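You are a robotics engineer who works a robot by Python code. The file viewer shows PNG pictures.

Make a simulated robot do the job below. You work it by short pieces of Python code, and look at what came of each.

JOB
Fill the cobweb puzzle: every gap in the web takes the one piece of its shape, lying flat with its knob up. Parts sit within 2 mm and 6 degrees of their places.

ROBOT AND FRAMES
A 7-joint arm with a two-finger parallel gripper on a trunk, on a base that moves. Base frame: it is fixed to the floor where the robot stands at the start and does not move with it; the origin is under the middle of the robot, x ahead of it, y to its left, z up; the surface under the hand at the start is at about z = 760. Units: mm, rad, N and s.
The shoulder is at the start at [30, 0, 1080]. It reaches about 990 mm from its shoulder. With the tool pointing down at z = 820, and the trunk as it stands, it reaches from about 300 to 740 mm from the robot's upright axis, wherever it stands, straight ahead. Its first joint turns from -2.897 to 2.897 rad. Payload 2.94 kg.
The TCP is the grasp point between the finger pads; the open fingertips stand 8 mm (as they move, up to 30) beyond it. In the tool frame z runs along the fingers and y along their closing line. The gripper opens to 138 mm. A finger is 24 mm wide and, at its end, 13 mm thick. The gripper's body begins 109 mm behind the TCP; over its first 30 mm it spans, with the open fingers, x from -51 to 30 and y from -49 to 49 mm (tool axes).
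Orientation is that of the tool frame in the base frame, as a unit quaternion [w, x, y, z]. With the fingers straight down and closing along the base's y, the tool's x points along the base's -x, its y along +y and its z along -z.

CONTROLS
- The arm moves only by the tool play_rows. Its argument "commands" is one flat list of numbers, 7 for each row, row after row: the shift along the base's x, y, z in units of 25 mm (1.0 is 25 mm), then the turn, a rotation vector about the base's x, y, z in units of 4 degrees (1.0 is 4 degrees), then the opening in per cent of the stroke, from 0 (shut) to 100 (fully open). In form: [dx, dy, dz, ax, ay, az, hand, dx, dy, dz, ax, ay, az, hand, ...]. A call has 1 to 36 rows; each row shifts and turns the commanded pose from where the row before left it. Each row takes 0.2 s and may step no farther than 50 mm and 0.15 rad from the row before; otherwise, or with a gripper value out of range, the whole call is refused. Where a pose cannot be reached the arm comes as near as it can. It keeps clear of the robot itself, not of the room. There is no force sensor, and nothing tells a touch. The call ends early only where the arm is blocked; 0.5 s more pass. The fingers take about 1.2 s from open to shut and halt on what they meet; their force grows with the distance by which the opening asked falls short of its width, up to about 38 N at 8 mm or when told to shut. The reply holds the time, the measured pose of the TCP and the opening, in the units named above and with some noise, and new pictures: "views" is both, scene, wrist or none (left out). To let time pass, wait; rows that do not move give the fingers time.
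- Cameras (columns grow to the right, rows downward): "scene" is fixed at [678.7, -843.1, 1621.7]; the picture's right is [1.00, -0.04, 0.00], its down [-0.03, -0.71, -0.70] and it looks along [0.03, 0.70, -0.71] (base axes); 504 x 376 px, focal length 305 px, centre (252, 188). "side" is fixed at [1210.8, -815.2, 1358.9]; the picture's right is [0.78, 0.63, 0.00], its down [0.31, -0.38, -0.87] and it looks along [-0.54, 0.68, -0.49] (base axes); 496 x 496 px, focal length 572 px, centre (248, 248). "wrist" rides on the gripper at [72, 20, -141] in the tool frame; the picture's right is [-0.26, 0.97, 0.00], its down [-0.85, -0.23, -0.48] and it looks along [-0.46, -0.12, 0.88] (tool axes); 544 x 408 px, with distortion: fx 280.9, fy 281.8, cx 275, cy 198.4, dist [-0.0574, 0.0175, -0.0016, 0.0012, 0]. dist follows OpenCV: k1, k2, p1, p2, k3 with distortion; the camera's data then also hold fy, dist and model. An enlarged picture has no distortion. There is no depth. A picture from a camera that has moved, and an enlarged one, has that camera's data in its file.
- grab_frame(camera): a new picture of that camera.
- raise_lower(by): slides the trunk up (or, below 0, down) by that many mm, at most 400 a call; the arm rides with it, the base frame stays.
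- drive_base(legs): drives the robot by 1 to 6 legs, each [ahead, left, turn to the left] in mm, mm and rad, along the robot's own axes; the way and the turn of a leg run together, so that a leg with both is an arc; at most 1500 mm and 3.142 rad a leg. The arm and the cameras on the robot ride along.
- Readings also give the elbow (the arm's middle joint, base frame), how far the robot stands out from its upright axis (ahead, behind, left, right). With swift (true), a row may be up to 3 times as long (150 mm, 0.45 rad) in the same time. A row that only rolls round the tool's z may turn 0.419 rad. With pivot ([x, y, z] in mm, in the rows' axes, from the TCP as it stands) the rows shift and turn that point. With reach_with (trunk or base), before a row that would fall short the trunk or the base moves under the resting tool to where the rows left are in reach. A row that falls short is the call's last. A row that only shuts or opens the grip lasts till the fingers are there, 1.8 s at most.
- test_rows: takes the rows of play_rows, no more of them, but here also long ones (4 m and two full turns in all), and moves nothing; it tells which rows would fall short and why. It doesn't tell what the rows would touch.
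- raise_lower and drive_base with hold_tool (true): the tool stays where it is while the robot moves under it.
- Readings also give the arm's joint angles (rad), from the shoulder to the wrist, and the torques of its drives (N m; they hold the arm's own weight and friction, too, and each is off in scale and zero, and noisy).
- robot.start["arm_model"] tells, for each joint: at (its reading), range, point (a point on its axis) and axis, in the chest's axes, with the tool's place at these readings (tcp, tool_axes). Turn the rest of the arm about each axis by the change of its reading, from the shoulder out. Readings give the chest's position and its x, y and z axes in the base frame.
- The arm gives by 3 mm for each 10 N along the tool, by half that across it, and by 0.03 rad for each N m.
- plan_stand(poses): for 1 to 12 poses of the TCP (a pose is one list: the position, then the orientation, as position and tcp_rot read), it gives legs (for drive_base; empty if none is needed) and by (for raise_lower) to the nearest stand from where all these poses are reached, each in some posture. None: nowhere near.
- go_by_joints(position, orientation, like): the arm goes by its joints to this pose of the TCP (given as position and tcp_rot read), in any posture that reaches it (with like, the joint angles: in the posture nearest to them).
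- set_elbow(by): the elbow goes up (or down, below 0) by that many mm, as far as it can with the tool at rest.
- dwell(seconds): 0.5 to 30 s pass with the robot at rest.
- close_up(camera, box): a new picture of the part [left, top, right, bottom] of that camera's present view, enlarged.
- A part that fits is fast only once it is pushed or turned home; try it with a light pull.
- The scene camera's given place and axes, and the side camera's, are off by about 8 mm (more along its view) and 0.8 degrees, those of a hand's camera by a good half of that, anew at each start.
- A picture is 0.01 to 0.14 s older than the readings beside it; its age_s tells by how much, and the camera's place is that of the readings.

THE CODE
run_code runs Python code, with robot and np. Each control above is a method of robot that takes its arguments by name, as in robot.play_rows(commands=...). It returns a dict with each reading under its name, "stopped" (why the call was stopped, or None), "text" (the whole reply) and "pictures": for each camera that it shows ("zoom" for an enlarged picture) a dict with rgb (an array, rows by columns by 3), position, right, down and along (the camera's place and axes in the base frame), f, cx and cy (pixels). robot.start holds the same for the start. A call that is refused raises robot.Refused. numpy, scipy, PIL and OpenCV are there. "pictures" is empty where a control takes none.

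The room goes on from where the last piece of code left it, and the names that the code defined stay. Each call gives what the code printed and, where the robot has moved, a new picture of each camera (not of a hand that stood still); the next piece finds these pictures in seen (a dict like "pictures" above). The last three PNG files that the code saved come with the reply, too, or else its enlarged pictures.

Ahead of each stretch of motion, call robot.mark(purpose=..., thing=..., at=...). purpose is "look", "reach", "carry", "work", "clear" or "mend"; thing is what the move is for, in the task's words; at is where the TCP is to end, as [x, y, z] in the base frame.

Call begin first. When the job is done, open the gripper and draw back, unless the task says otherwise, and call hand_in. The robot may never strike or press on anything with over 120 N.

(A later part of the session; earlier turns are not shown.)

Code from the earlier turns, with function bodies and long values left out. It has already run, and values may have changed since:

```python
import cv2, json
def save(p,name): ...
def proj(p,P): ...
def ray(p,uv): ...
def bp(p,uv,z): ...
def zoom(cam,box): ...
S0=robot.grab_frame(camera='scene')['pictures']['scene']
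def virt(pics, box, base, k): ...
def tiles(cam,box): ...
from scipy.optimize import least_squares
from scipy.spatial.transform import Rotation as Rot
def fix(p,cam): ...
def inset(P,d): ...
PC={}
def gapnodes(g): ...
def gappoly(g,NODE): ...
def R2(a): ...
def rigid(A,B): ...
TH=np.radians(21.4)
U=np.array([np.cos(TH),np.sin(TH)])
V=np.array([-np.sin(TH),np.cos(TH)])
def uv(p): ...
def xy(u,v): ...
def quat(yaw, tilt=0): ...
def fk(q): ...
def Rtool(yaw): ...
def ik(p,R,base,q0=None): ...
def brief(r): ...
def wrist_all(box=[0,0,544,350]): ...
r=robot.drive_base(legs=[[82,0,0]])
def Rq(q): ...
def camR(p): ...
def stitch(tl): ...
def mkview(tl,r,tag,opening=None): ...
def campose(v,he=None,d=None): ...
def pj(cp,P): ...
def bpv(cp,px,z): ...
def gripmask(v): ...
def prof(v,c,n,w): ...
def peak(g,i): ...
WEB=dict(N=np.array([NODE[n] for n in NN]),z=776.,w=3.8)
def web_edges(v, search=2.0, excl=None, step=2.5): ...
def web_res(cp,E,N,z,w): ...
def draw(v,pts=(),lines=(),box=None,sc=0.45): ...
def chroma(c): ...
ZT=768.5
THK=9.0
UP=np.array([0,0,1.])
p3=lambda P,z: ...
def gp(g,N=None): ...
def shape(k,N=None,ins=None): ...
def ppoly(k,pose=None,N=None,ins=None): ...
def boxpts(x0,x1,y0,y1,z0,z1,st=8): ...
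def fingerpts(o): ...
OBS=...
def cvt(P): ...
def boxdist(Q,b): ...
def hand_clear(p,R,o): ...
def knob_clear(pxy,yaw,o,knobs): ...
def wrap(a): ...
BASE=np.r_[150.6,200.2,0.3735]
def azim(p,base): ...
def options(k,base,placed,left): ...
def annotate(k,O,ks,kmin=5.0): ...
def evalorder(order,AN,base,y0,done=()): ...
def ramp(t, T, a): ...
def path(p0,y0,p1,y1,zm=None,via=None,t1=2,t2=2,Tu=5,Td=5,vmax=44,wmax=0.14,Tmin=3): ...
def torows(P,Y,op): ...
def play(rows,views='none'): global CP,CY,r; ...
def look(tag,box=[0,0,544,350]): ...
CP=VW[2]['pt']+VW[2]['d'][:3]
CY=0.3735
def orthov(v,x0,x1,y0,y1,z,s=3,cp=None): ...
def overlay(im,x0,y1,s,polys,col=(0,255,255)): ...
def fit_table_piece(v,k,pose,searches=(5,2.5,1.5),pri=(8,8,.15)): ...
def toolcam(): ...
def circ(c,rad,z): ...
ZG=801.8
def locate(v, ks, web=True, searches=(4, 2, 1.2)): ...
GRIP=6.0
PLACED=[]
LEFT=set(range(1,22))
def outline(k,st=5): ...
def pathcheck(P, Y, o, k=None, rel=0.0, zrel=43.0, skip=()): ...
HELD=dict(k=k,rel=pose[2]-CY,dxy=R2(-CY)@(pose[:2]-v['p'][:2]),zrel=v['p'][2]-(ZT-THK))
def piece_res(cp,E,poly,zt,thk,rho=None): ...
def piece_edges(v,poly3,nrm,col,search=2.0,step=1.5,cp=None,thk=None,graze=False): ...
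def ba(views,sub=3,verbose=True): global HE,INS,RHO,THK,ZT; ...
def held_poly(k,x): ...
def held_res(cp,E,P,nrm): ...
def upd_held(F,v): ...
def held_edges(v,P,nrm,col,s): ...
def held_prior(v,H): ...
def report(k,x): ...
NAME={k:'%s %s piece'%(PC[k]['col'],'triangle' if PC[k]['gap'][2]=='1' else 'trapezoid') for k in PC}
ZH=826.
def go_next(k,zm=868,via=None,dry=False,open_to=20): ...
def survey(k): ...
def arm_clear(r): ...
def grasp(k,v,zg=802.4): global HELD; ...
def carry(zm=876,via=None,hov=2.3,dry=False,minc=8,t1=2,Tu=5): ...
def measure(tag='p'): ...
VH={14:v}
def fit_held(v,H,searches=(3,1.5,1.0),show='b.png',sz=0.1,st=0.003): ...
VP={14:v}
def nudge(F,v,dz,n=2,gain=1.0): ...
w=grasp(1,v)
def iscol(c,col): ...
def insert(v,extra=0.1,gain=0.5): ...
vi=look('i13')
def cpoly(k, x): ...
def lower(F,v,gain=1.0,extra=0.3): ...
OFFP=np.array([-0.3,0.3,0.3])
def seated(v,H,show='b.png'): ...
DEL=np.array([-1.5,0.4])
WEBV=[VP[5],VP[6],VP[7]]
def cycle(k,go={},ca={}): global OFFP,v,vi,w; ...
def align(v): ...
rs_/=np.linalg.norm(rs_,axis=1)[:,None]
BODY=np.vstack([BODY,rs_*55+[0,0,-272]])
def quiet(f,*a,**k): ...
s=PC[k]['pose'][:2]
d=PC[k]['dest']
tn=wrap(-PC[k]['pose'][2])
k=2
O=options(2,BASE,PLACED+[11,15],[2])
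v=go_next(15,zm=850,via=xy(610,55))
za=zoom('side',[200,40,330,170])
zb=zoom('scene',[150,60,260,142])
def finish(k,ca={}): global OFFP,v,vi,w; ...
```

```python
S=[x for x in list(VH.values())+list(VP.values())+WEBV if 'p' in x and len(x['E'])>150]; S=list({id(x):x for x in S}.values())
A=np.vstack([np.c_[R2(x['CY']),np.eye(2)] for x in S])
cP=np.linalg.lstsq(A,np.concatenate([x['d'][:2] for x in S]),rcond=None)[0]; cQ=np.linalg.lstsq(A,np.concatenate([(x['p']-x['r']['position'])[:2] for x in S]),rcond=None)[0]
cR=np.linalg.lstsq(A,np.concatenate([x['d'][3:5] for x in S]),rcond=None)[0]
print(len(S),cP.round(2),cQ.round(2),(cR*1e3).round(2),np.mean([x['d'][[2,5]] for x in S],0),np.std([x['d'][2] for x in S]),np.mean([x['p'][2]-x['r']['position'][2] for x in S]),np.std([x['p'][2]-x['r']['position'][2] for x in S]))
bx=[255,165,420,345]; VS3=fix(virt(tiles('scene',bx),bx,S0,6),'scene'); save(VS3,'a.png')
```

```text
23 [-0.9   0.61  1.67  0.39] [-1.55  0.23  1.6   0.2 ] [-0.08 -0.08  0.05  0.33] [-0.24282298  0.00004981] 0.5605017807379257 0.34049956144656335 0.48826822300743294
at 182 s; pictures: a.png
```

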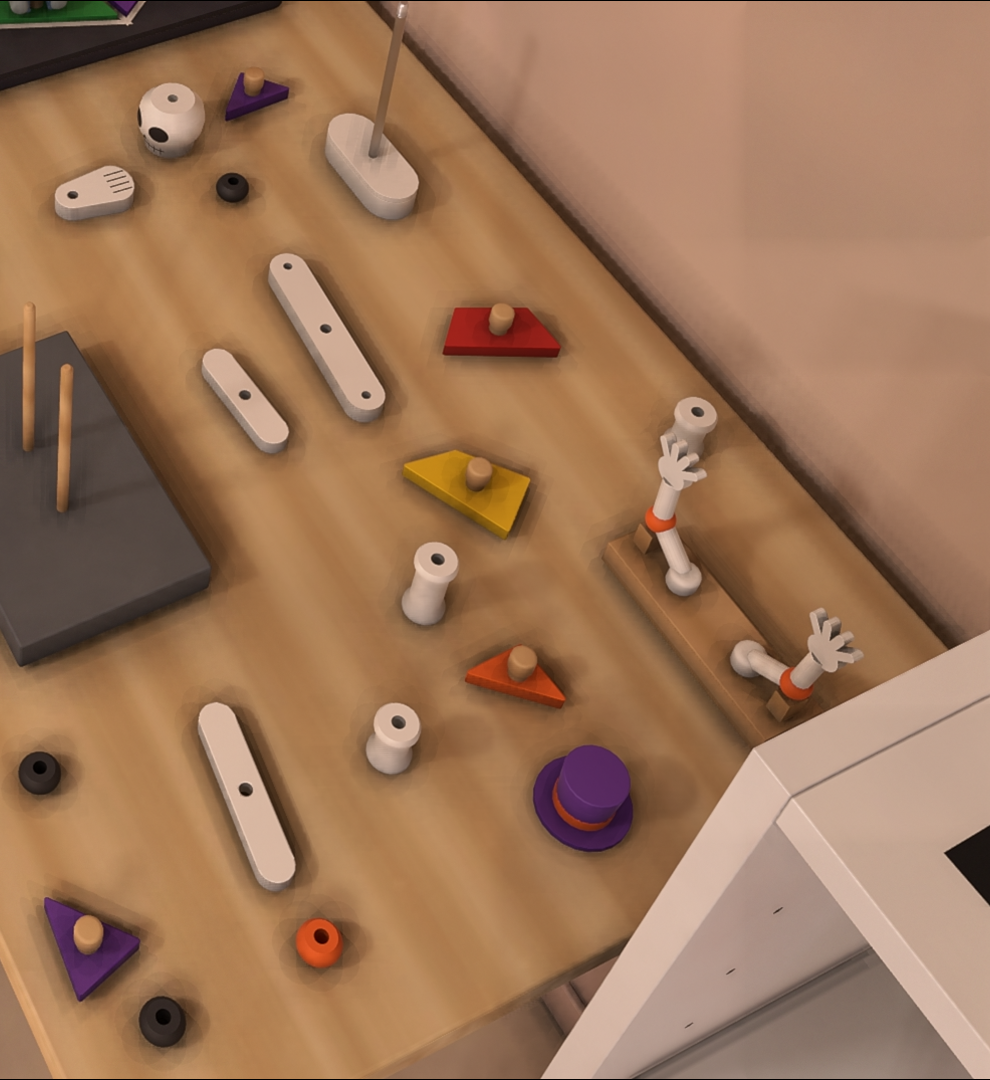

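```python
def upright(top,base,zb):
    B=bp(VS3,np.array(base,float),zb); z=least_squares(lambda z:proj(VS3,np.r_[B[:2],z[0]])-top,[800.]).x[0]; return uv(B).round(),round(z)
print('boneA',upright((436,559),(424,606),765),uv(bp(VS3,np.array((436,559.)),808.3)).round())
print('boneB',upright((398,722),(389,752),765)); print('boneC',uv(bp(VS3,np.array((696,412.)),808.3)).round())
print('hat',upright((595,772),(583,802),762))
for px in ((608,546),(762,742),(683,580),(747,660)): print('rack',uv(bp(VS3,np.array(px,float),775)).round())
for px in ((668,436),(704,476),(660,519),(820,610),(860,656),(795,683)):
    d=ray(VS3,np.array(px,float)); t=(850-VS3['position'][:2]@U)/(d[:2]@U); P=VS3['position']+t*d; print('arm',uv(P).round(),P[2].round())
print('rod3',uv(bp(VS3,np.array((374,152.)),784)).round(),upright((402,3),(374,152),784))
for px in ((39,773),(162,1021),(318,942),(232,187)): print('bead',uv(bp(VS3,np.array(px,float),768)).round())
for px in ((753,750),(545,1075),(990,630)): print('shelf',uv(bp(VS3,np.array(px,float),1054)).round())
```

```text
boneA (array([ 717., -684.]), 811) [ 717. -682.]
boneB (array([ 657., -745.]), 797)
boneC [ 894. -664.]
hat (array([ 730., -803.]), 793)
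rack [ 820. -698.]
rack [ 821. -817.]
rack [ 843. -731.]
rack [ 843. -780.]
arm [ 850. -684.] 838.0
arm [ 850. -711.] 840.0
arm [ 850. -700.] 783.0
arm [ 850. -794.] 842.0
arm [ 850. -820.] 842.0
arm [ 850. -802.] 785.0
rod3 [ 856. -412.] (array([ 856., -412.]), 909)
bead [ 496. -686.]
bead [ 497. -811.]
bead [ 578. -809.]
bead [ 768. -389.]
shelf [ 652. -890.]
shelf [ 532. -943.]
shelf [ 753. -888.]
at 182 s; pictures: none, as the robot has not moved
```

```python
OBS=[b for b in OBS if b[0]!='rod3']+[('rod3',851,861,-416,-404,760,910),('boneA',705,729,-695,-671,760,812),('boneB',645,669,-757,-733,760,799),('boneC',882,906,-676,-652,760,812),('hat',705,755,-828,-778,760,798),('rack',820,875,-835,-675,760,880),
 ('bead1',486,506,-696,-676,760,779),('bead2',487,507,-821,-801,760,779),('bead3',758,778,-399,-379,760,779)]
BASES=np.r_[xy(218,-380),TH]
for k in range(16,22): PC[k]['turn']=wrap(-PC[k]['pose'][2])
OPTS={k:options(k,BASES,range(1,16),range(16,22)) for k in range(16,22)}
def annotate2(k,O):
    L=[]
    for g,p_,c1,c2,_,_ in O:
        if c1<(12 if k==21 else 20) or c2<28: continue
        bd=frozenset(j for j in range(1,22) if j!=k and knob_clear(PC[k]['dest'],p_,20,[PC[j]['dest']])<4.0)
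        L.append((g,p_,frozenset(),bd,min(c1+12,c2)))
    return L
AN2={k:annotate2(k,OPTS[k]) for k in OPTS}; print({k:len(a) for k,a in AN2.items()})
import itertools
for y0 in (23,128):
    res_=sorted(((evalorder(list(o),AN2,BASES,TH+np.radians(y0),done=range(1,16))[0],o) for o in itertools.permutations(range(16,22)) if o[0] in (18,19,20)))
    c,o=res_[0]; sol=evalorder(list(o),AN2,BASES,TH+np.radians(y0),done=range(1,16))[1]; print(y0,c)
    if sol:
        for k,s_ in zip(o,sol): print(' ',k,PC[k]['gap'],np.degrees(np.array(s_[:2])-TH).round(),hand_clear(np.r_[PC[k]['pose'][:2],801],Rtool(s_[0]),28),hand_clear(np.r_[PC[k]['dest'],812],Rtool(s_[1]),20),round(knob_clear(PC[k]['dest'],s_[1],20,[PC[j]['dest'] for j in list(range(1,16))+list(o[:o.index(k)])]),1))
```

```text
{16: 15, 17: 0, 18: 38, 19: 33, 20: 5, 21: 21}
23 997.0
128 997.0
at 182 s; pictures: none, as the robot has not moved
```

```python
for k in (17,20):
    print(k,uv(PC[k]['pose']).round(),'turn',np.degrees(PC[k]['turn']).round())
    for g_,p_,c1,c2,_,_ in OPTS[k][::2]:
        kc=sorted((round(knob_clear(PC[k]['dest'],p_,20,[PC[j]['dest']]),1),j) for j in range(1,22) if j!=k)[:2]
        h=hand_clear(np.r_[PC[k]['pose'][:2],801],Rtool(g_),28); print('  ',round(np.degrees(g_-TH)),round(np.degrees(p_-TH)),round(h[0]),h[1],round(c2),kc)
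```

```text
17 [ 821. -320.] turn 100.0
   -149 -49 12 pelvis 136 [(-2.7, 3), (1.4, 5)]
   -139 -39 11 pelvis 123 [(0.4, 3), (2.0, 5)]
   -129 -29 6 skull 112 [(2.8, 3), (3.6, 5)]
   -119 -19 3 skull 102 [(4.2, 5), (4.7, 3)]
   -109 -9 2 skull 96 [(3.7, 5), (5.8, 3)]
   -99 1 3 skull 95 [(2.2, 5), (6.1, 3)]
   -89 11 5 skull 91 [(1.3, 5), (2.5, 20)]
   -79 21 3 skull 86 [(-0.8, 20), (3.3, 5)]
   -69 31 2 skull 86 [(-1.0, 20), (2.7, 3)]
   -59 41 3 skull 90 [(0.1, 3), (0.7, 20)]
   -49 51 5 skull 97 [(-3.0, 3), (1.5, 20)]
   -39 61 9 skull 107 [(-6.6, 3), (1.3, 20)]
   -29 71 13 skull 122 [(-6.3, 3), (0.1, 20)]
   -19 81 18 pelvis 135 [(-5.2, 3), (-1.4, 20)]
   -9 91 13 pelvis 137 [(-4.9, 3), (0.3, 20)]
   1 101 11 pelvis 135 [(-5.3, 3), (4.0, 20)]
   11 111 12 pelvis 133 [(-6.5, 3), (7.4, 5)]
   21 121 12 pelvis 128 [(-6.3, 3), (3.6, 5)]
   31 131 12 pelvis 125 [(-2.7, 3), (1.4, 5)]
   41 141 11 pelvis 125 [(0.4, 3), (2.0, 5)]
   51 151 6 skull 119 [(2.8, 3), (3.6, 5)]
   61 161 3 skull 112 [(4.2, 5), (4.7, 3)]
   71 171 2 skull 109 [(3.7, 5), (5.8, 3)]
   81 181 3 skull 108 [(2.2, 5), (6.1, 3)]
20 [ 736. -736.] turn -136.0
   14 -122 3 boneA 101 [(0.6, 2), (1.4, 17)]
   24 -112 2 boneA 105 [(0.5, 17), (2.8, 2)]
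   34 -102 0 boneA 110 [(-1.2, 17), (4.3, 2)]
   44 -92 3 boneA 112 [(-0.5, 17), (4.1, 19)]
   54 -82 7 boneA 111 [(3.0, 17), (4.6, 19)]
   64 -72 11 boneA 110 [(4.6, 2), (6.3, 19)]
   74 -62 17 boneA 110 [(3.2, 2), (6.9, 19)]
   84 -52 24 boneA 111 [(1.2, 2), (6.4, 19)]
   94 -42 26 hat 108 [(-1.5, 2), (4.8, 19)]
   104 -32 19 hat 93 [(-4.6, 2), (4.0, 19)]
   114 -22 13 hat 83 [(-7.0, 2), (5.7, 19)]
at 182 s; pictures: none, as the robot has not moved
```

```python
ROUND={'skull':21.5,'boneA':11.5,'boneB':11.5,'boneC':11.5,'bone':11.5,'hat':24,'bead1':10,'bead2':10,'bead3':10}
_bd=boxdist
def boxdist(Q,b):
    if b[0] not in ROUND: return _bd(Q,b)
    rr=np.hypot(Q[:,0]-(b[1]+b[2])/2,Q[:,1]-(b[3]+b[4])/2)
    if b[0]=='skull': return np.maximum(np.hypot(rr,np.maximum(abs(Q[:,2]-780)-3,0))-21.5,0)
    return np.hypot(np.maximum(rr-ROUND[b[0]],0),np.maximum(Q[:,2]-b[6],0))
OPTS={k:options(k,BASES,range(1,16),range(16,22)) for k in range(16,22)}
def annotate2(k,O):
    L=[]
    for g,p_,c1,c2,_,_ in O:
        if c1<{17:9,20:11,21:14}.get(k,20) or c2<28: continue
        bd=frozenset(j for j in range(1,22) if j!=k and knob_clear(PC[k]['dest'],p_,20,[PC[j]['dest']])<(4.0 if k in (17,20) else 5))
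        L.append((g,p_,frozenset(),bd,min(c1+12,c2)))
    return L
AN2={k:annotate2(k,OPTS[k]) for k in OPTS}; print({k:len(a) for k,a in AN2.items()}); PLAN={}
for y0 in (23,128):
    res_=sorted(((evalorder(list(o),AN2,BASES,TH+np.radians(y0),done=range(1,16))[0],o) for o in itertools.permutations(range(16,22)) if o[0] in (18,19,20)))
    c,o=res_[0]; sol=evalorder(list(o),AN2,BASES,TH+np.radians(y0),done=range(1,16))[1]; print(y0,c); PLAN[y0]=(o,sol)
    if sol:
        for k,s_ in zip(o,sol): print(' ',k,PC[k]['gap'],np.degrees(np.array(s_[:2])-TH).round(),hand_clear(np.r_[PC[k]['pose'][:2],801],Rtool(s_[0]),28),hand_clear(np.r_[PC[k]['dest'],812],Rtool(s_[1]),20),round(knob_clear(PC[k]['dest'],s_[1],20,[PC[j]['dest'] for j in list(range(1,16))+list(o[:o.index(k)])]),1))
```

```text
{16: 15, 17: 47, 18: 38, 19: 33, 20: 12, 21: 20}
23 995.0
128 995.0
at 182 s; pictures: none, as the robot has not moved
```

```python
for k in range(16,22):
    L=[]
    for g_,p_,c1,c2,_,_ in OPTS[k]:
        kc=min((round(knob_clear(PC[k]['dest'],p_,20,[PC[j]['dest']]),1),j) for j in range(1,22) if j!=k)
        k0=round(knob_clear(PC[k]['dest'],p_,20,[PC[j]['dest'] for j in range(1,16)]),1)
        if k0>3: L.append((round(np.degrees(g_-TH)),round(np.degrees(p_-TH)),round(c1),round(c2),k0,kc))
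    print(k,PC[k]['gap'],L)
```

```text
16 BC3 [(-147, -21, 42, 32, 45.1, (16.3, 18)), (-142, -16, 43, 35, 45.8, (16.7, 18)), (-137, -11, 42, 38, 46.9, (16.9, 18)), (-132, -6, 42, 41, 48.1, (16.7, 18)), (-127, -1, 42, 42, 47.6, (16.3, 18)), (-122, 4, 41, 42, 47.2, (15.7, 18)), (-117, 9, 40, 39, 47.1, (14.7, 18)), (-112, 14, 41, 35, 47.3, (13.5, 18)), (-107, 19, 42, 33, 47.8, (12.1, 18)), (-102, 24, 42, 30, 48.6, (10.4, 18)), (-97, 29, 43, 29, 49.5, (8.5, 18)), (-92, 34, 37, 27, 50.0, (6.6, 18)), (-87, 39, 30, 26, 49.9, (5.0, 18)), (-82, 44, 24, 26, 49.2, (3.7, 18)), (-77, 49, 21, 27, 48.3, (3.0, 18)), (-72, 54, 17, 27, 47.6, (3.0, 18)), (-67, 59, 12, 29, 47.2, (3.7, 18)), (-62, 64, 10, 31, 47.1, (4.6, 18)), (-57, 69, 10, 33, 47.3, (5.3, 18)), (-52, 74, 10, 36, 46.6, (5.7, 18)), (-47, 79, 10, 39, 45.6, (5.9, 18)), (-42, 84, 10, 42, 45.0, (5.7, 18)), (-37, 89, 10, 42, 44.6, (5.3, 18)), (-32, 94, 10, 42, 44.4, (4.7, 18)), (-27, 99, 10, 42, 44.6, (3.7, 18)), (-22, 104, 12, 42, 45.1, (3.0, 18)), (-17, 109, 17, 41, 45.9, (3.0, 18)), (-12, 114, 24, 40, 46.8, (3.7, 18)), (-7, 119, 31, 40, 47.3, (4.9, 18)), (-2, 124, 37, 37, 47.3, (6.5, 18)), (3, 129, 41, 30, 46.6, (8.4, 18)), (8, 134, 42, 24, 45.7, (10.4, 18)), (13, 139, 42, 18, 45.0, (12.0, 18)), (18, 144, 43, 13, 44.6, (13.5, 18)), (23, 149, 43, 8, 44.4, (14.7, 18)), (28, 154, 42, 5, 44.6, (15.6, 18)), (33, 159, 42, 2, 45.1, (16.3, 18)), (38, 164, 42, 0, 45.8, (16.7, 18)), (43, 169, 43, 0, 46.9, (16.9, 18)), (48, 174, 42, 0, 48.1, (16.7, 18))]
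17 DE1 [(-124, -24, 16, 107, 3.8, (3.8, 3)), (-119, -19, 15, 102, 4.2, (4.2, 5)), (-114, -14, 13, 98, 4.1, (4.1, 5)), (-109, -9, 12, 96, 3.7, (3.7, 5)), (-104, -4, 11, 95, 3.1, (3.1, 5)), (-79, 21, 12, 86, 3.3, (-0.8, 20)), (-74, 26, 12, 86, 3.7, (-1.4, 20)), (56, 156, 16, 115, 3.8, (3.8, 3)), (61, 161, 15, 112, 4.2, (4.2, 5)), (66, 166, 13, 110, 4.1, (4.1, 5)), (71, 171, 12, 109, 3.7, (3.7, 5)), (76, 176, 11, 108, 3.1, (3.1, 5))]
18 BC2 [(-171, -70, 0, 69, 23.7, (3.0, 16)), (-166, -65, 0, 66, 23.2, (3.7, 16)), (-161, -60, 0, 64, 22.8, (5.0, 16)), (-156, -55, 0, 63, 21.9, (6.7, 16)), (-151, -50, 0, 62, 21.2, (8.6, 16)), (-146, -45, 0, 62, 20.8, (10.5, 16)), (-141, -40, 0, 62, 20.9, (12.1, 16)), (-136, -35, 0, 62, 21.3, (13.6, 16)), (-131, -30, 0, 63, 22.1, (14.8, 16)), (-126, -25, 0, 65, 23.2, (15.7, 16)), (-121, -20, 6, 67, 24.6, (16.4, 16)), (-116, -15, 11, 70, 23.7, (16.7, 16)), (-111, -10, 18, 73, 23.2, (16.9, 16)), (-106, -5, 25, 77, 23.1, (16.7, 16)), (-101, 0, 32, 78, 23.3, (16.3, 16)), (-96, 5, 38, 77, 23.9, (15.6, 16)), (-91, 10, 38, 74, 23.2, (14.7, 16)), (-86, 15, 37, 71, 22.6, (13.5, 16)), (-81, 20, 36, 68, 22.3, (12.0, 16)), (-76, 25, 33, 65, 22.3, (10.3, 16)), (-71, 30, 30, 64, 22.8, (8.4, 16)), (-66, 35, 30, 62, 23.5, (6.5, 16)), (-61, 40, 28, 62, 24.5, (4.9, 16)), (-56, 45, 26, 62, 25.0, (3.6, 16)), (-51, 50, 25, 62, 25.2, (3.0, 16)), (-46, 55, 25, 63, 24.9, (3.0, 16)), (-41, 60, 25, 64, 24.2, (3.8, 16)), (-36, 65, 25, 66, 22.9, (4.7, 16)), (-31, 70, 26, 68, 21.9, (5.4, 16)), (-26, 75, 28, 71, 21.2, (5.7, 16)), (-21, 80, 30, 75, 20.8, (5.9, 16)), (-16, 85, 33, 77, 20.9, (5.7, 16)), (-11, 90, 36, 77, 21.3, (5.3, 16)), (-6, 95, 40, 78, 22.1, (4.6, 16)), (-1, 100, 41, 77, 23.0, (3.7, 16)), (4, 105, 40, 77, 23.6, (3.0, 16)), (9, 110, 37, 76, 23.7, (3.0, 16)),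 (14, 115, 34, 75, 23.2, (3.7, 16)), (19, 120, 31, 75, 22.8, (5.0, 16)), (24, 125, 29, 71, 21.9, (6.7, 16)), (29, 130, 27, 65, 21.2, (8.6, 16)), (34, 135, 26, 59, 20.8, (10.5, 16)), (39, 140, 25, 53, 20.9, (12.1, 16)), (44, 145, 25, 48, 21.3, (13.6, 16)), (49, 150, 25, 43, 22.1, (14.8, 16)), (54, 155, 26, 40, 23.2, (15.7, 16)), (59, 160, 27, 37, 24.6, (16.4, 16)), (64, 165, 29, 35, 23.7, (16.7, 16)), (69, 170, 31, 33, 23.2, (16.9, 16)), (74, 175, 34, 32, 23.1, (16.7, 16)), (79, 180, 38, 32, 23.3, (16.3, 16))]
19 EF2 [(-130, -120, 10, 69, 10.3, (10.3, 6)), (-125, -115, 9, 71, 8.5, (8.5, 6)), (-120, -110, 8, 74, 6.6, (6.6, 6)), (-115, -105, 10, 77, 4.7, (4.7, 6)), (-110, -100, 13, 79, 3.3, (3.3, 6)), (-90, -80, 28, 79, 3.4, (3.4, 6)), (-85, -75, 30, 79, 4.1, (4.1, 6)), (-80, -70, 29, 79, 4.6, (4.6, 6)), (-75, -65, 28, 79, 4.9, (4.9, 6)), (-70, -60, 28, 79, 4.9, (4.9, 6)), (-65, -55, 28, 80, 4.6, (4.6, 6)), (-60, -50, 29, 81, 4.0, (4.0, 6)), (-55, -45, 30, 76, 3.2, (3.2, 6)), (-35, -25, 28, 51, 3.5, (3.5, 6)), (-30, -20, 28, 48, 5.1, (5.1, 6)), (-25, -15, 28, 44, 6.9, (6.9, 6)), (-20, -10, 29, 40, 8.9, (8.9, 6)), (-15, -5, 31, 38, 10.6, (10.6, 6)), (-10, 0, 31, 38, 12.1, (12.1, 6)), (-5, 5, 29, 37, 13.4, (13.4, 6)), (0, 10, 26, 36, 14.4, (14.4, 6)), (5, 15, 21, 33, 15.1, (15.1, 6)), (10, 20, 17, 30, 15.6, (15.6, 6)), (15, 25, 14, 29, 15.9, (15.9, 6)), (20, 30, 10, 30, 15.9, (15.9, 6)), (25, 35, 8, 31, 15.6, (15.6, 6)), (30, 40, 8, 33, 15.0, (15.0, 6)), (35, 45, 10, 36, 14.2, (14.2, 6)), (40, 50, 10, 39, 13.1, (13.1, 6)), (45, 55, 10, 44, 11.8, (11.8, 6)), (50, 60, 10, 49, 10.3, (10.3, 6)), (55, 65, 9, 57, 8.5, (8.5, 6)), (60, 70, 8, 65, 6.6, (6.6, 6)), (65, 75, 10, 73, 4.7, (4.7, 6)), (70, 80, 13, 79, 3.3, (3.3, 6)), (90, 100, 28, 79, 3.4, (3.4, 6)), (95, 105, 30, 79, 4.1,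 (4.1, 6)), (100, 110, 29, 79, 4.6, (4.6, 6)), (105, 115, 28, 75, 4.9, (4.9, 6)), (110, 120, 28, 71, 4.9, (4.9, 6)), (115, 125, 28, 69, 4.6, (4.6, 6)), (120, 130, 29, 67, 4.0, (4.0, 6)), (125, 135, 30, 67, 3.2, (3.2, 6))]
20 EF1 [(29, -107, 5, 108, 3.6, (-0.3, 17)), (34, -102, 4, 110, 4.3, (-1.2, 17)), (39, -97, 3, 111, 4.8, (-1.4, 17)), (44, -92, 3, 112, 5.1, (-0.5, 17)), (49, -87, 5, 111, 5.3, (1.1, 17)), (54, -82, 8, 111, 5.2, (3.0, 17)), (59, -77, 11, 110, 5.0, (4.9, 17)), (64, -72, 14, 110, 4.6, (4.6, 2)), (69, -67, 18, 110, 4.0, (4.0, 2)), (74, -62, 21, 110, 3.2, (3.2, 2))]
21 BC1 [(-179, -119, 7, 80, 4.1, (4.1, 1)), (-174, -114, 7, 86, 5.7, (5.4, 18)), (-169, -109, 8, 93, 7.1, (6.0, 18)), (-164, -104, 9, 100, 8.2, (6.3, 18)), (-159, -99, 9, 108, 7.3, (6.3, 18)), (-154, -94, 9, 113, 6.2, (6.1, 18)), (-149, -89, 8, 113, 5.0, (5.0, 3)), (-144, -84, 7, 113, 3.5, (3.5, 3)), (1, 61, 7, 100, 4.1, (4.1, 1)), (6, 66, 7, 102, 5.7, (5.4, 18)), (11, 71, 8, 105, 7.1, (6.0, 18)), (16, 76, 9, 108, 8.2, (6.3, 18)), (21, 81, 9, 112, 7.3, (6.3, 18)), (26, 86, 9, 113, 6.2, (6.1, 18)), (31, 91, 8, 113, 5.0, (5.0, 3)), (36, 96, 7, 113, 3.5, (3.5, 3))]
at 182 s; pictures: none, as the robot has not moved
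```

```python
def annotate2(k,O):
    L=[]
    for g,p_,c1,c2,_,_ in O:
        if c1<{17:12,20:12,21:8.4}.get(k,25) or c2<28: continue
        bd=frozenset(j for j in range(1,22) if j!=k and knob_clear(PC[k]['dest'],p_,20,[PC[j]['dest']])<(4.0 if k in (17,20) else 5.5))
        L.append((g,p_,frozenset(),bd,min(c1+12,c2)))
    return L
AN2={k:annotate2(k,OPTS[k]) for k in OPTS}; PLAN={}
for y0 in (23,128):
    res_=sorted(((evalorder(list(o),AN2,BASES,TH+np.radians(y0),done=range(1,16))[0],o) for o in itertools.permutations(range(16,22)) if o[0] in (18,19,20)))
    c,o=res_[0]; sol=evalorder(list(o),AN2,BASES,TH+np.radians(y0),done=range(1,16))[1]; print(y0,c); PLAN[y0]=(o,sol)
    for k,s_ in zip(o,sol): print(' ',k,PC[k]['gap'],np.degrees(np.array(s_[:2])-TH).round(),hand_clear(np.r_[PC[k]['pose'][:2],801],Rtool(s_[0]),28),hand_clear(np.r_[PC[k]['dest'],812],Rtool(s_[1]),20),round(knob_clear(PC[k]['dest'],s_[1],20,[PC[j]['dest'] for j in list(range(1,16))+list(o[:o.index(k)])]),1))
def locate(v,ks,web=True,searches=(4,2,1.2)):
    Ry=R2(v['CY']); m1=np.r_[Ry@cP[:2]+cP[2:],-0.2]; m2=np.array(v['r']['position'])-v['pt']+np.r_[Ry@cQ[:2]+cQ[2:],0.35]
    v['d']=np.r_[(m1+m2)/2,0,0,0]
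    for s in searches:
        v['PE']={k:piece_edges(v,p3(ppoly(k),ZT),UP,PC[k]['col'],s) for k in ks}; v['PE']={k:E for k,E in v['PE'].items() if len(E)>20}
        v['E']=web_edges(v,s) if web else np.zeros((0,5)); pol={k:ppoly(k) for k in v['PE']}
        def f(d):
            cp=campose(v,d=d); out=[(d[:3]-m1)/.7,(d[:3]-m2)/.6,d[3:]/.0012]
            if len(v['E']): out.append(web_res(cp,v['E'],WEB['N'],WEB['z'],WEB['w'])/.2)
            return np.concatenate(out+[piece_res(cp,E,pol[k],ZT,THK)/(.5 if k<16 or k in TRUST else 5) for k,E in v['PE'].items()])
        v['d']=least_squares(f,v['d'],loss='soft_l1',x_scale=[1,1,1,.003,.003,.003]).x
    v['p']=v['pt']+v['d'][:3]; v['R']=Rot.from_rotvec(v['d'][3:]).as_matrix()@v['Rt']; v['rv']=Rot.from_matrix(v['R']@Rtool(v['CY']).T).as_rotvec()
    cp=campose(v); print('located',v['tag'],'tool-cmd',(v['p']-v['CP']).round(2),(v['rv']*1e3).round(1),'d',(v['d'][:3]-(m1+m2)/2).round(1),'web n',len(v['E']),'%.3f'%(np.median(abs(web_res(cp,v['E'],WEB['N'],WEB['z'],WEB['w']))) if len(v['E']) else 0),{k:round(float(np.median(abs(piece_res(cp,E,pol[k],ZT,THK)))),2) for k,E in v['PE'].items()})
TRUST={16,17}
OPN=25.
def grasp(k,v,zg=802.2):
    global HELD
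    pose,E,e=v['fit']; assert pose is not None and np.linalg.norm((pose-PC[k]['pose'])[:2])<4 and e<.3
    aim=pose[:2]+R2(CY)@np.array([-1.3,0.3])
    d=np.r_[aim,zg]-v['p']; d[2]-=0.2; t=np.arange(5.); P=CP+np.c_[ramp(t,2,1)[:,None]*d[:2],ramp(t,4,1.5)*d[2]]
    print('room',hand_clear(np.r_[pose[:2],zg],Rtool(CY),OPN))
    robot.mark(purpose="reach",thing=NAME[k],at=[float(x) for x in P[-1]])
    play(np.vstack([torows(P,np.full(5,CY),OPN),[[0,0,0,0,0,0,OPN/1.38],[0,0,0,0,0,0,GRIP/1.38]]]))
    assert 11<r['opening']<14.5,'grip'
    w=look('c%d'%k); near=[j for j in LEFT if j!=k and np.linalg.norm(PC[j]['pose'][:2]-CP[:2])<300]; locate(w,near)
    x=pose.copy()
    for s in (3,1.5,1.0):
        E=piece_edges(w,p3(ppoly(k,x),ZT),UP,PC[k]['col'],s,step=1.0); E=E[E[:,1]==0] if PC[k]['col']=='purple' else E
        x=least_squares(lambda x:np.r_[piece_res(campose(w),E,ppoly(k,x),ZT,THK)/.25,(x-pose)/[1,1,.02],((x[:2]-w['p'][:2])@[-np.sin(CY),np.cos(CY)]+0.5)/0.4],x,loss='soft_l1').x
    yaw=CY+w['rv'][2]; HELD=dict(k=k,rel=x[2]-yaw,dxy=R2(-yaw)@(x[:2]-w['p'][:2]),zrel=w['p'][2]-(ZT-THK),gy=CY,grv=w['rv'].copy(),src=x)
    print('gripped: moved',(x-pose).round(3),'dxy',HELD['dxy'].round(2),'zrel %.2f'%HELD['zrel'],'sides',np.bincount(E[:,0].astype(int))); return w
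def go_next(k,zm=868,via=None,dry=False,open_to=19,t1=2,Tu=5,t2=1,Td=5,minh=12):
    kp=HELD['k']; tgt=np.r_[PC[k]['pose'][:2],ZH-1]
    if kp not in PLACED: PLACED.append(kp)
    P,Y=path(CP,CY,tgt,PC[k]['g'],zm=zm,via=via,t1=t1,t2=t2,Tu=Tu,Td=Td); c=pathcheck(P,Y,OPN,skip=(kp,)); c2=pathcheck(P[:4],Y[:4],open_to,skip=(kp,))
    if dry or c[0]<minh or c2[2]<3: print('NOT RUN',P.round()); return None
    op=np.full(len(P)-1,OPN); op[:3]=open_to
    robot.mark(purpose="clear",thing=NAME[kp],at=[float(x) for x in CP]); play([[0,0,0,0,0,0,open_to/1.38]])
    robot.mark(purpose="reach",thing=NAME[k],at=[float(x) for x in np.r_[tgt[:2],ZG]]); play(torows(P,Y,op))
    return survey(k)
PC[2]['g']=TH+np.radians(-123); PC[2]['tn']=wrap(-PC[2]['pose'][2]); print(np.degrees(PC[2]['tn']),knob_clear(PC[2]['dest'],PC[2]['g']+PC[2]['tn'],19,[PC[j]['dest'] for j in PLACED+[15]]))
go_next(2,dry=True)
```

```text
23 13.151144126445045
  19 EF2 [-5.  5.] (29.016084709924343, 'rack') (37.487341301068795, 'skel head') 13.4
  16 BC3 [ -7. 119.] (31.19426025452808, 'skel hand R') (39.561319459281776, 'back wall') 47.3
  20 EF1 [ 64. -72.] (14.04638018201782, 'boneA') (109.60877227000364, 'stand') 4.6
  18 BC2 [-76.  25.] (32.27140737206984, 'rod3') (65.4792792293365, 'back wall') 10.3
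  21 BC1 [16. 76.] (8.628760258883435, 'bead2') (108.01049960732144, 'back wall') 6.3
  17 DE1 [ 61. 161.] (14.733839367259655, 'skull') (112.18110297702378, 'back wall') 4.2
128 15.11975311157666
  20 EF1 [ 64. -72.] (14.04638018201782, 'boneA') (109.60877227000364, 'stand') 4.6
  16 BC3 [-97.  29.] (42.586619024670036, 'skel hand R') (28.536026688954394, 'back wall') 49.5
  19 EF2 [-20. -10.] (29.390238718922703, 'boneA') (39.76532482442161, 'skel head') 8.9
  18 BC2 [-66.  35.] (29.085114614297485, 'rod3') (62.431092532513844, 'back wall') 6.5
  21 BC1 [16. 76.] (8.628760258883435, 'bead2') (108.01049960732144, 'back wall') 6.3
  17 DE1 [ 61. 161.] (14.733839367259655, 'skull') (112.18110297702378, 'back wall') 4.2
147.70821748458084 5.836752900310978
rows 21 clear hand (26.821097646605608, 'left wall', 20.0) piece (999,) knobs (11.853269591129713, 21.0)
rows 3 clear hand (94.11882126664511, 'skull', 0.0) piece (999,) knobs (20.010358366563544, 0.0)
NOT RUN [[744.  80. 811.]
 [744.  80. 815.]
 [744.  80. 830.]
 [743.  84. 849.]
 [736. 103. 865.]
 [723. 140. 868.]
 [710. 179. 868.]
 [696. 219. 868.]
 [682. 259. 868.]
 [669. 298. 868.]
 [655. 338. 868.]
 [641. 377. 868.]
 [627. 417. 868.]
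 [614. 457. 868.]
 [600. 496. 868.]
 [586. 536. 868.]
 [573. 575. 868.]
 [559. 615. 866.]
 [546. 651. 855.]
 [539. 671. 838.]
 [538. 674. 827.]
 [538. 674. 825.]]
at 182 s; pictures: none, as the robot has not moved
```

```python
cycle(2)
```

```text
rows 21 clear hand (26.821097646605608, 'left wall', 20.0) piece (999,) knobs (11.853269591129713, 21.0)
rows 3 clear hand (94.11882126664511, 'skull', 0.0) piece (999,) knobs (20.010358366563544, 0.0)
t 182.6 stop None cmd [744.1  80.2 811.3] meas-cmd [-1.6  2.3 -0.5] [ 0. -3.  2.] open 18.8 q [0.323, 0.901, -0.433, 1.443, 0.438, 0.892, 0.927] chest z 1079.3
t 187.1 stop None cmd [538.3 674.5 825. ] meas-cmd [-2.6  2.4  0.9] [ 1. -2. -0.] open 24.7 q [-0.846, 0.911, -0.492, 1.401, 0.476, 0.946, 2.384] chest z 1079.1
located h2 tool-cmd [-0.73  4.3   0.62] [ 2.9 -3.3  1.3] d [ 0.1 -0.   0.2] web n 0 0.000 {}
piece 2 [-0.71  0.41  0.  ] sides [20  0 32] res 0.01
room (26.180717800312436, 'left wall')
t 189.2 stop None cmd [538.8 671.8 801.4] meas-cmd [-2.8  0.6  0.8] [ 3. -0. -0.] open 13.3 q [-0.834, 0.939, -0.476, 1.419, 0.492, 0.901, 2.365] chest z 1079.1
located c2 tool-cmd [-0.58  2.32  1.32] [ 3.7 -0.8  0.9] d [-0. -0. -0.] web n 0 0.000 {}
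gripped: moved [ 0.267 -0.578 -0.001] dxy [-0.09 -0.47] zrel 42.87 sides [ 4  0 18]
rows 26 clear hand (29.522649262874324, 'left wall', 0.0) piece (23.134333744428886, 'bone', 14.0) knobs (7.936601865299238, 24.7)
t 194.8 stop None cmd [695.2 181.5 820.1] meas-cmd [-0.4  2.4  1.5] [-6. -1. -1.] open 13.3 q [0.429, 0.705, 0.005, 1.71, -0.014, 0.726, -0.845] chest z 1079.1
arm clear 104
located p2 tool-cmd [0.01 1.65 1.36] [-6.1  0.7 -2.6] d [ 0.2 -0.6 -0.7] web n 291 0.016 {}
held 2 err [1.23 0.82] yaw 0.09 over web 2.56 tilt [-3. -2.] vs prior [-0.32 -0.01  0.  ] [ 4.  0. -0.] bias 0.06 play -0.60 sd [0.19 0.07] 0.45 sides [(11, 0.02), (1, 0.1), (20, -0.0)]
t 195.6 stop None cmd [694.2 180.9 818.9] meas-cmd [-1.4  0.7  0.7] [-6. -1.  2.] open 13.3 q [0.433, 0.703, 0.005, 1.716, -0.012, 0.721, -0.848] chest z 1079.1
located q2 tool-cmd [-0.69  0.94  1.71] [-6.1  0.5  0.8] d [ 0.1  0.4 -0.1] web n 295 0.013 {}
held 2 err [-0.44 -0.54] yaw 0.02 over web 1.75 tilt [-3. -2.] vs prior [0.01 0.   0.  ] [-1.  0. -0.] bias 0.07 play -0.08 sd [0.12 0.07] 0.34 sides [(11, 0.02), (3, -0.0), (20, 0.01)]
t 196.9 stop None cmd [694.5 181.2 811.5] meas-cmd [-1.1  2.2  1.1] [-6. -1.  2.] open 13.3 q [0.431, 0.717, 0.005, 1.716, -0.014, 0.707, -0.846] chest z 1079.1
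located i2 tool-cmd [-0.92  1.15  1.81] [-6.2  0.9  0.7] d [-0.  -0.4  0.1] web n 293 0.015 {}
seated? 2 err [-0.42 -0.01] yaw 0.03 over web -5.60 play 0.25 slip [(11, [0.07, 0.11]), (20, [0.22, 0.25])]
slip 0.24
at 197 s; pictures: scene, wrist, side, a.png, b.png
```

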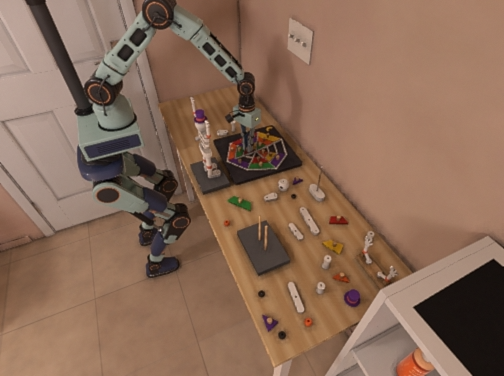

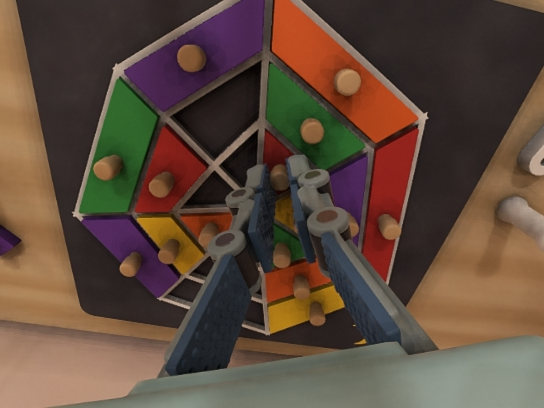

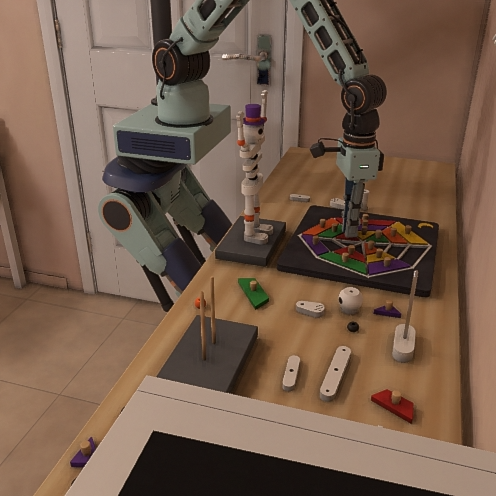

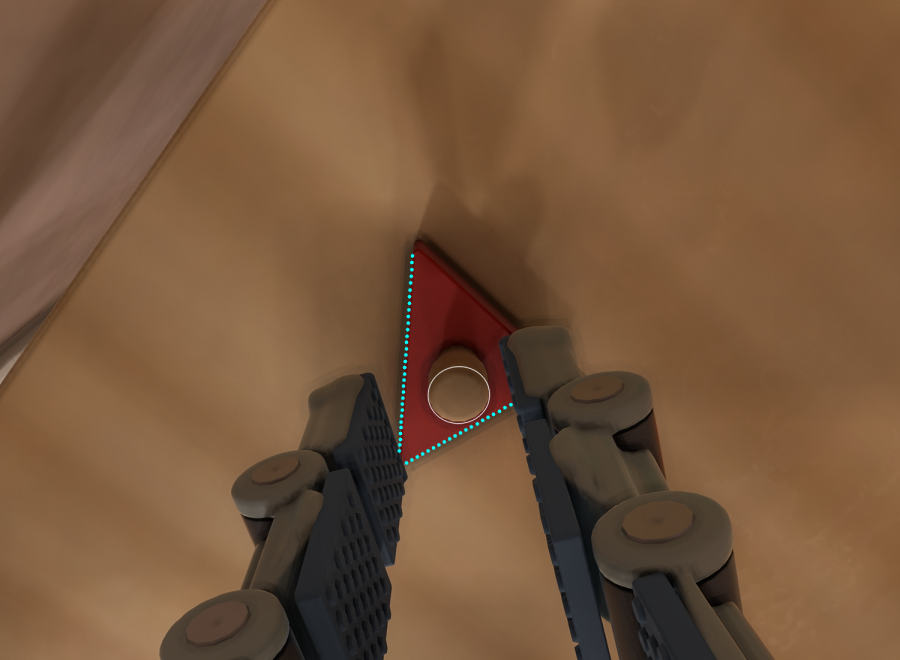

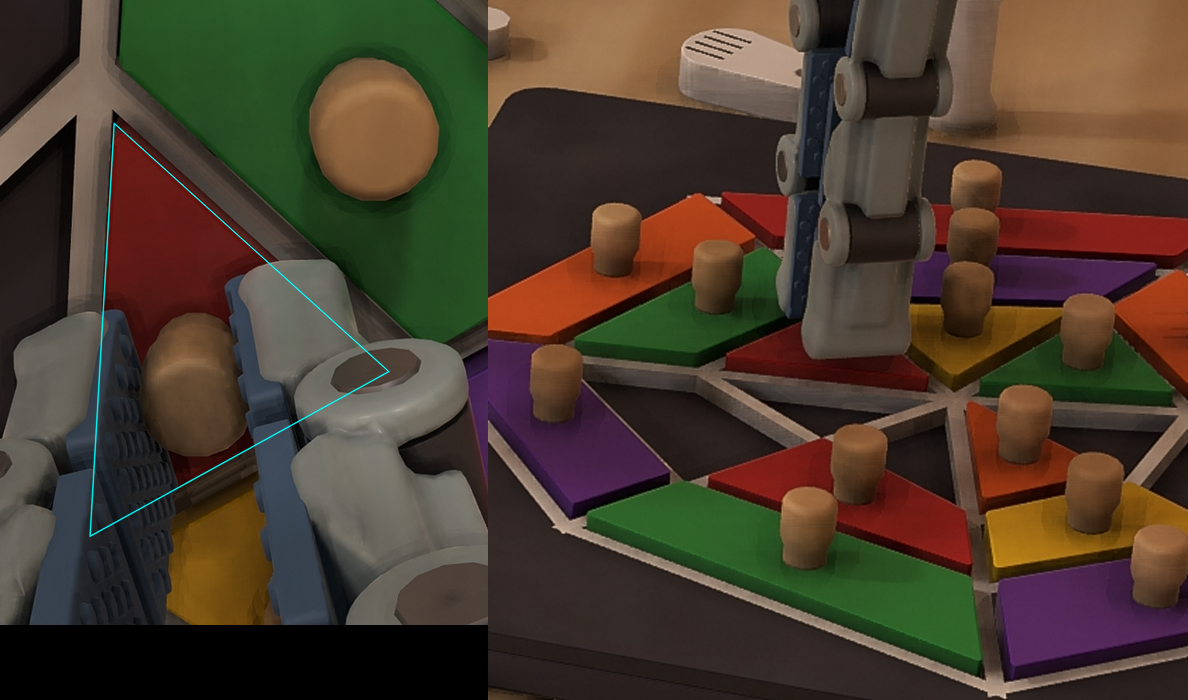

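```python
o,sol=PLAN[23]
for k,s_ in zip(o,sol): PC[k]['g']=s_[0]; PC[k]['tn']=s_[1]-s_[0]
SOUTH=list(o); PLACED.append(2); WEBV.append(vi)
tgt=np.r_[xy(745,-100),905]
t=np.arange(10.); s=ramp(t-3,6,2); P=np.c_[CP[:2]+s[:,None]*(tgt[:2]-CP[:2]),CP[2]+(tgt[2]-CP[2])*ramp(t,7,2.5)]; Y=CY+(PC[19]['g']-CY)*s
print(abs(np.diff(Y)).max()); c=pathcheck(P,Y,19,skip=(2,))
q,e,pts=ik(tgt,Rtool(Y[-1]),BASE); Q=np.vstack([np.linspace(pts[a],pts[b],15) for a,b in ((1,3),(3,4),(4,5))])
print('drive: arm',min(min(boxdist(cvt(Q-np.r_[V*s,0]),b).min() for b in OBS)-55 for s in range(0,520,10)),'hand',min(hand_clear(tgt-np.r_[V*s,0],Rtool(Y[-1]),25) for s in range(0,520,10)))
assert c[2]>4
op=np.full(9,OPN); op[:4]=19
robot.mark(purpose="clear",thing=NAME[2],at=[float(x) for x in tgt]); play(np.vstack([[[0,0,0,0,0,0,19/1.38]],torows(P,Y,op)]))
vtop=look('top15'); locate(vtop,[16,17]); save(draw(vtop,sc=.42),'a.png')
ch0=np.array(r['chest position']); ax0=np.array(r['chest axes'])
robot.mark(purpose="reach",thing=NAME[19],at=[float(x) for x in np.r_[PC[19]['pose'][:2],ZG]])
r=robot.drive_base(legs=[[3,-510,0]]); print(r['text']); print(uv(r['chest position']),uv(r['position']))
```

```text
0.13081954128252637
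rows 9 clear hand (65.14341916607293, 'skel body', 0.0) piece (999,) knobs (5.967593970236612, 0.0)
drive: arm 137.58372170850674 hand (71.00660058615328, 'skull')
t 199.5 stop None cmd [730.1 178.7 905. ] meas-cmd [0.8 1.8 1.2] [1. 4. 1.] open 25.0 q [0.339, 0.653, -0.134, 1.517, 0.098, 0.984, -0.407] chest z 1079.5
located top15 tool-cmd [-0.26  1.81  1.84] [-0.   6.4  0.8] d [-0.3 -0.4  0.1] web n 308 0.014 {16: 0.02, 17: 0.06}
clock: 204.2
position: [914.0, -284.1, 904.0]
tcp_rot: [-0.002, -0.141, 0.99, 0.001]
opening: 25.0
joint angles: [0.339, 0.651, -0.133, 1.52, 0.098, 0.981, -0.408]
joint torques: [-1.12, -16.83, -1.6, -7.65, -0.17, 0.11, -0.06]
elbow: [605.7, -248.5, 1348.0]
trunk travel left (down, up): [-300.0, 154.0]
robot x, y, heading: [333.7, -266.0, 0.373]
stands out: [585.0, 283.0, 283.0, 283.0]
chest position: [335.2, -263.1, 1080.4]
chest axes: [[0.9311, 0.3647, 0.0], [-0.3647, 0.9311, 0.0006], [0.0003, -0.0006, 1.0]]
[ 216.09082752 -367.26748326] [ 747.32352127 -598.01033817]
at 204 s; pictures: scene, wrist, side, a.png
```

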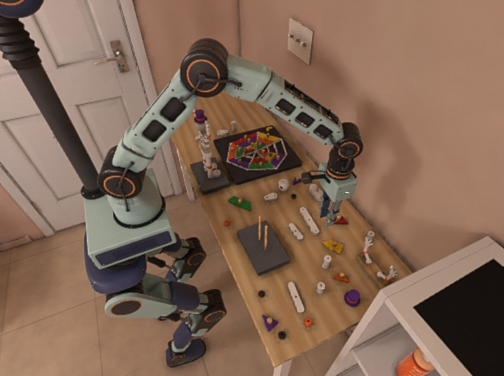

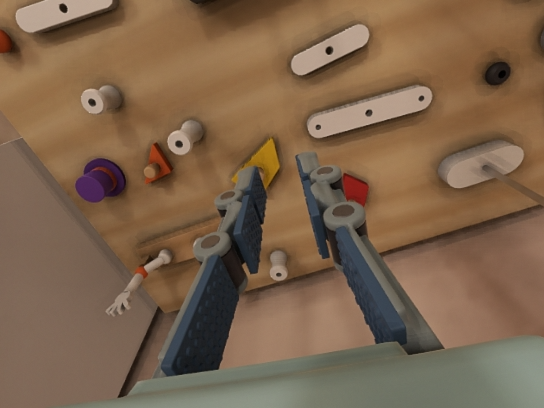

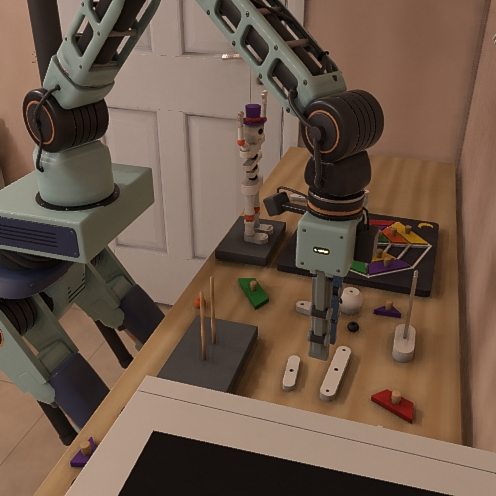

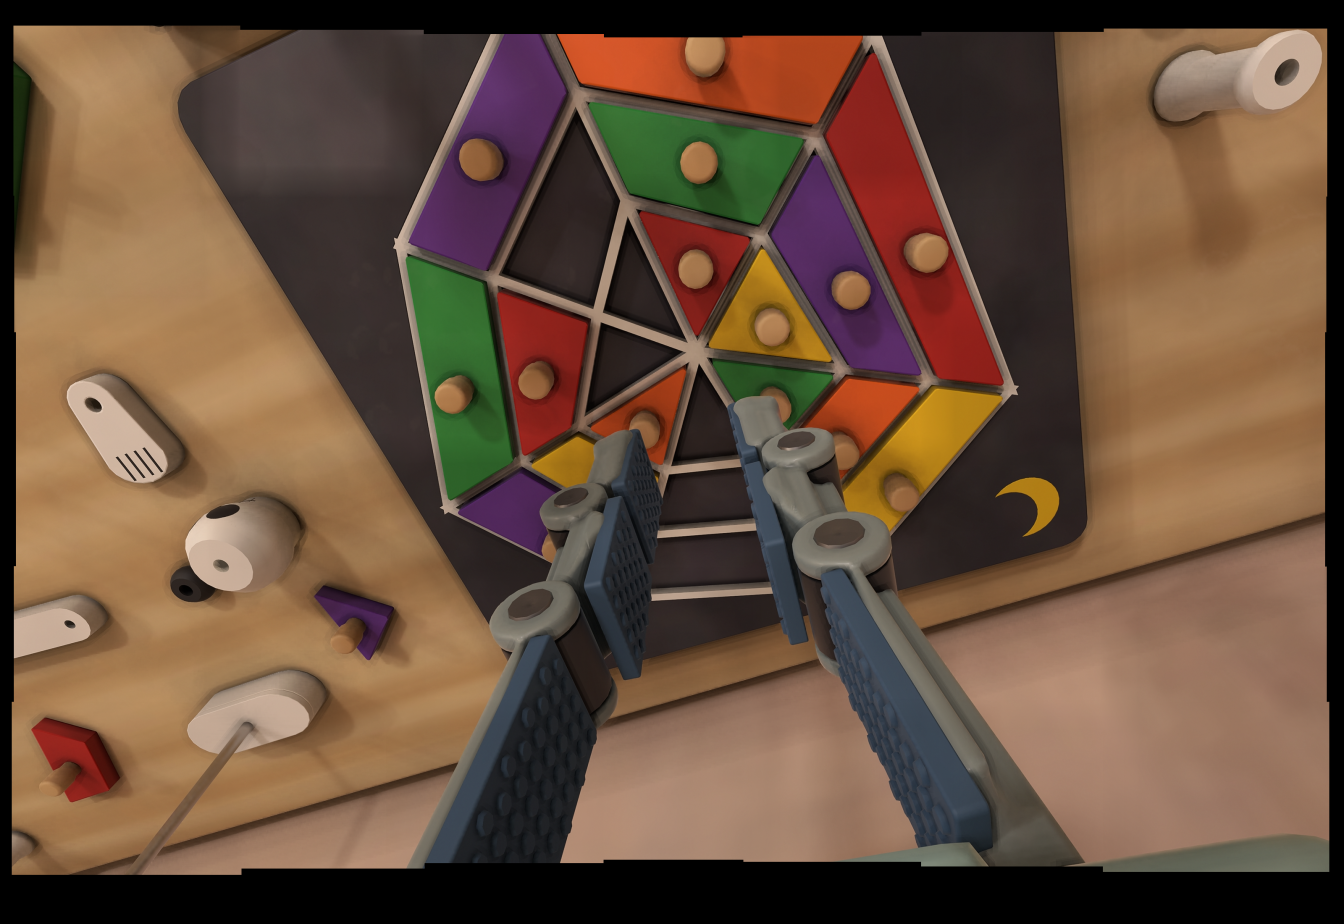

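```python
BASES=np.r_[r['chest position'][:2],0.3733]
print(CP+np.array(r['chest position'])-ch0)
CP=np.r_[(CP+np.array(r['chest position'])-ch0)[:2]*0.3+0.7*np.array(r['position'][:2]),904.7]
v=look('south'); locate(v,[],web=False)
for k in (18,19,20):
    pose,E,e=fit_table_piece(v,k,PC[k]['pose'],(6,3,1.5)); print(k,(pose-PC[k]['pose']).round(3),np.bincount(E[:,0].astype(int)),round(e,2))
    if e<.2 and len(set(E[:,0]))>1: PC[k]['pose']=pose
cp=campose(v); L=[(pj(cp,p3(ppoly(k),ZT)),(0,255,255)) for k in (18,19,20)]
for b in OBS:
    if b[0] in ('boneA','boneB','boneC','hat'): L+=[(pj(cp,circ(xy((b[1]+b[2])/2,(b[3]+b[4])/2),ROUND[b[0]],z)),(0,255,0)) for z in (760,b[6])]
    if b[0] in ('rack','pelvis','rod3'): L+=[(pj(cp,p3(np.array([xy(b[1],b[3]),xy(b[2],b[3]),xy(b[2],b[4]),xy(b[1],b[4])]),z)),(0,255,0)) for z in (760,b[6])]
im=v['img'].copy()
for P_,col in L: cv2.polylines(im,[np.round(P_).astype(np.int32)],True,col,2,cv2.LINE_AA)
save(cv2.resize(im,None,fx=.42,fy=.42,interpolation=cv2.INTER_AREA),'a.png'); VSO=v
```

```text
[ 914.02426125 -284.27237725  905.9       ]
located south tool-cmd [-0.21  0.41  0.38] [2.7 5.  2.7] d [ 0.1 -0.1 -0.4] web n 0 0.000 {}
18 [ 0.073 -0.434 -0.034] [15 17  7] 0.51
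19 [-1.403 -0.517 -0.035] [19  0  0  3] 0.01
20 [-1.963  2.557 -0.048] [21 21 21] 0.05
at 204 s; pictures: a.png
```

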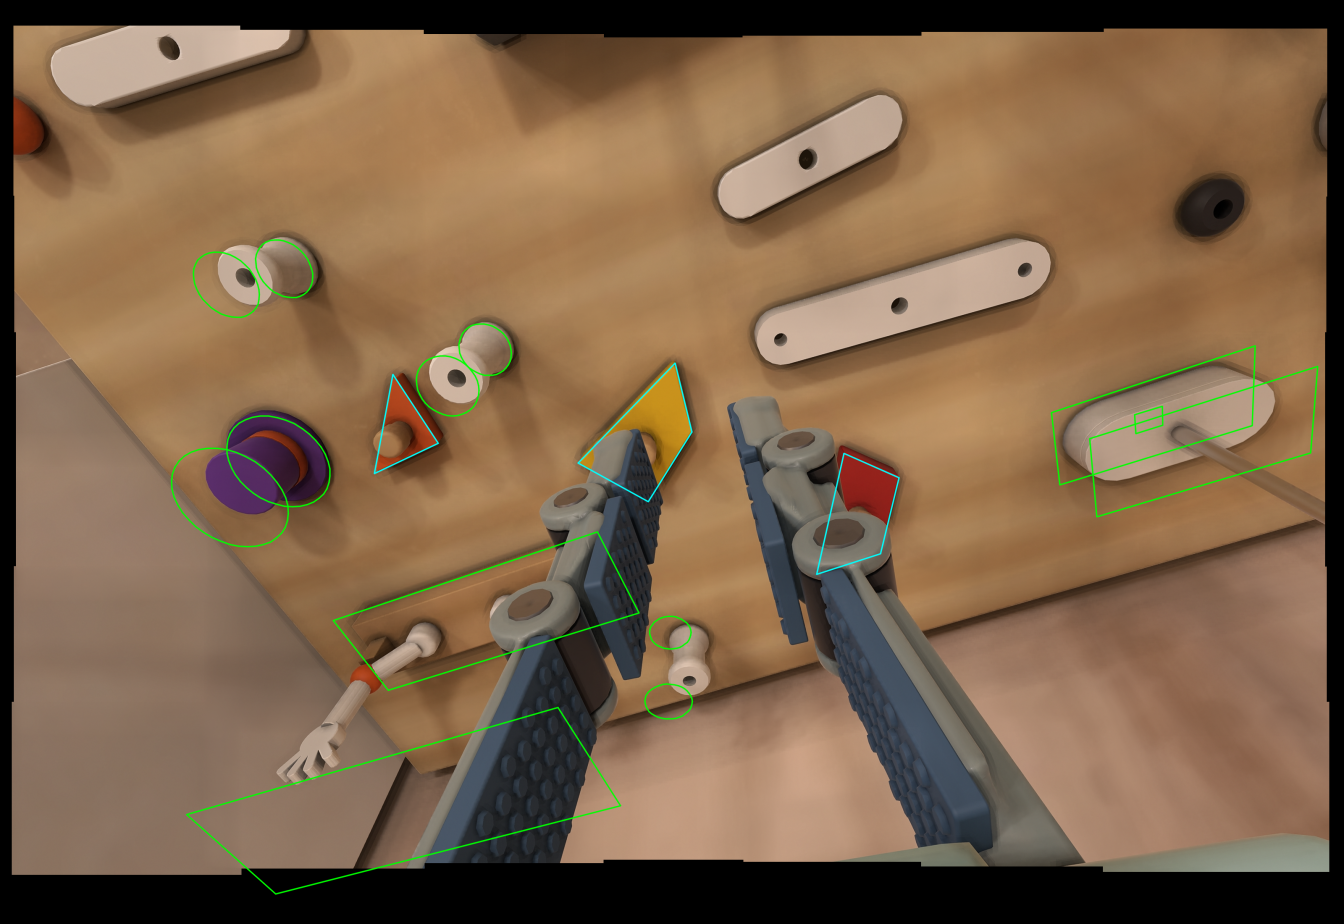

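```python
TRUST={16,17,20}
k=19; tgt=np.r_[PC[k]['pose'][:2],ZH-1]
P,Y=path(CP,CY,tgt,PC[k]['g'],t2=1,vmax=24); c=pathcheck(P,Y,OPN); assert c[0]>15
robot.mark(purpose="reach",thing=NAME[k],at=[float(x) for x in np.r_[tgt[:2],ZG]]); play(torows(P,Y,OPN))
v=survey(k); VH[k]=v
```

```text
rows 8 clear hand (30.505595036940026, 'rack', 7.0) piece (999,) knobs (11.853269591129695, 8.0)
t 206.2 stop None cmd [ 956.3 -304.5  825. ] meas-cmd [0.9 0.4 2.1] [1. 4. 3.] open 25.0 q [0.389, 0.878, -0.117, 1.351, 0.113, 0.923, -0.443] chest z 1080.0
located h19 tool-cmd [-0.79  0.88  0.99] [2.1 5.9 2.7] d [-1.   0.6 -0.9] web n 0 0.000 {18: 0.14, 20: 0.06}
piece 19 [0.094 0.005 0.003] sides [17 18  0 10] res 0.02
at 206 s; pictures: scene, wrist, side, a.png
```

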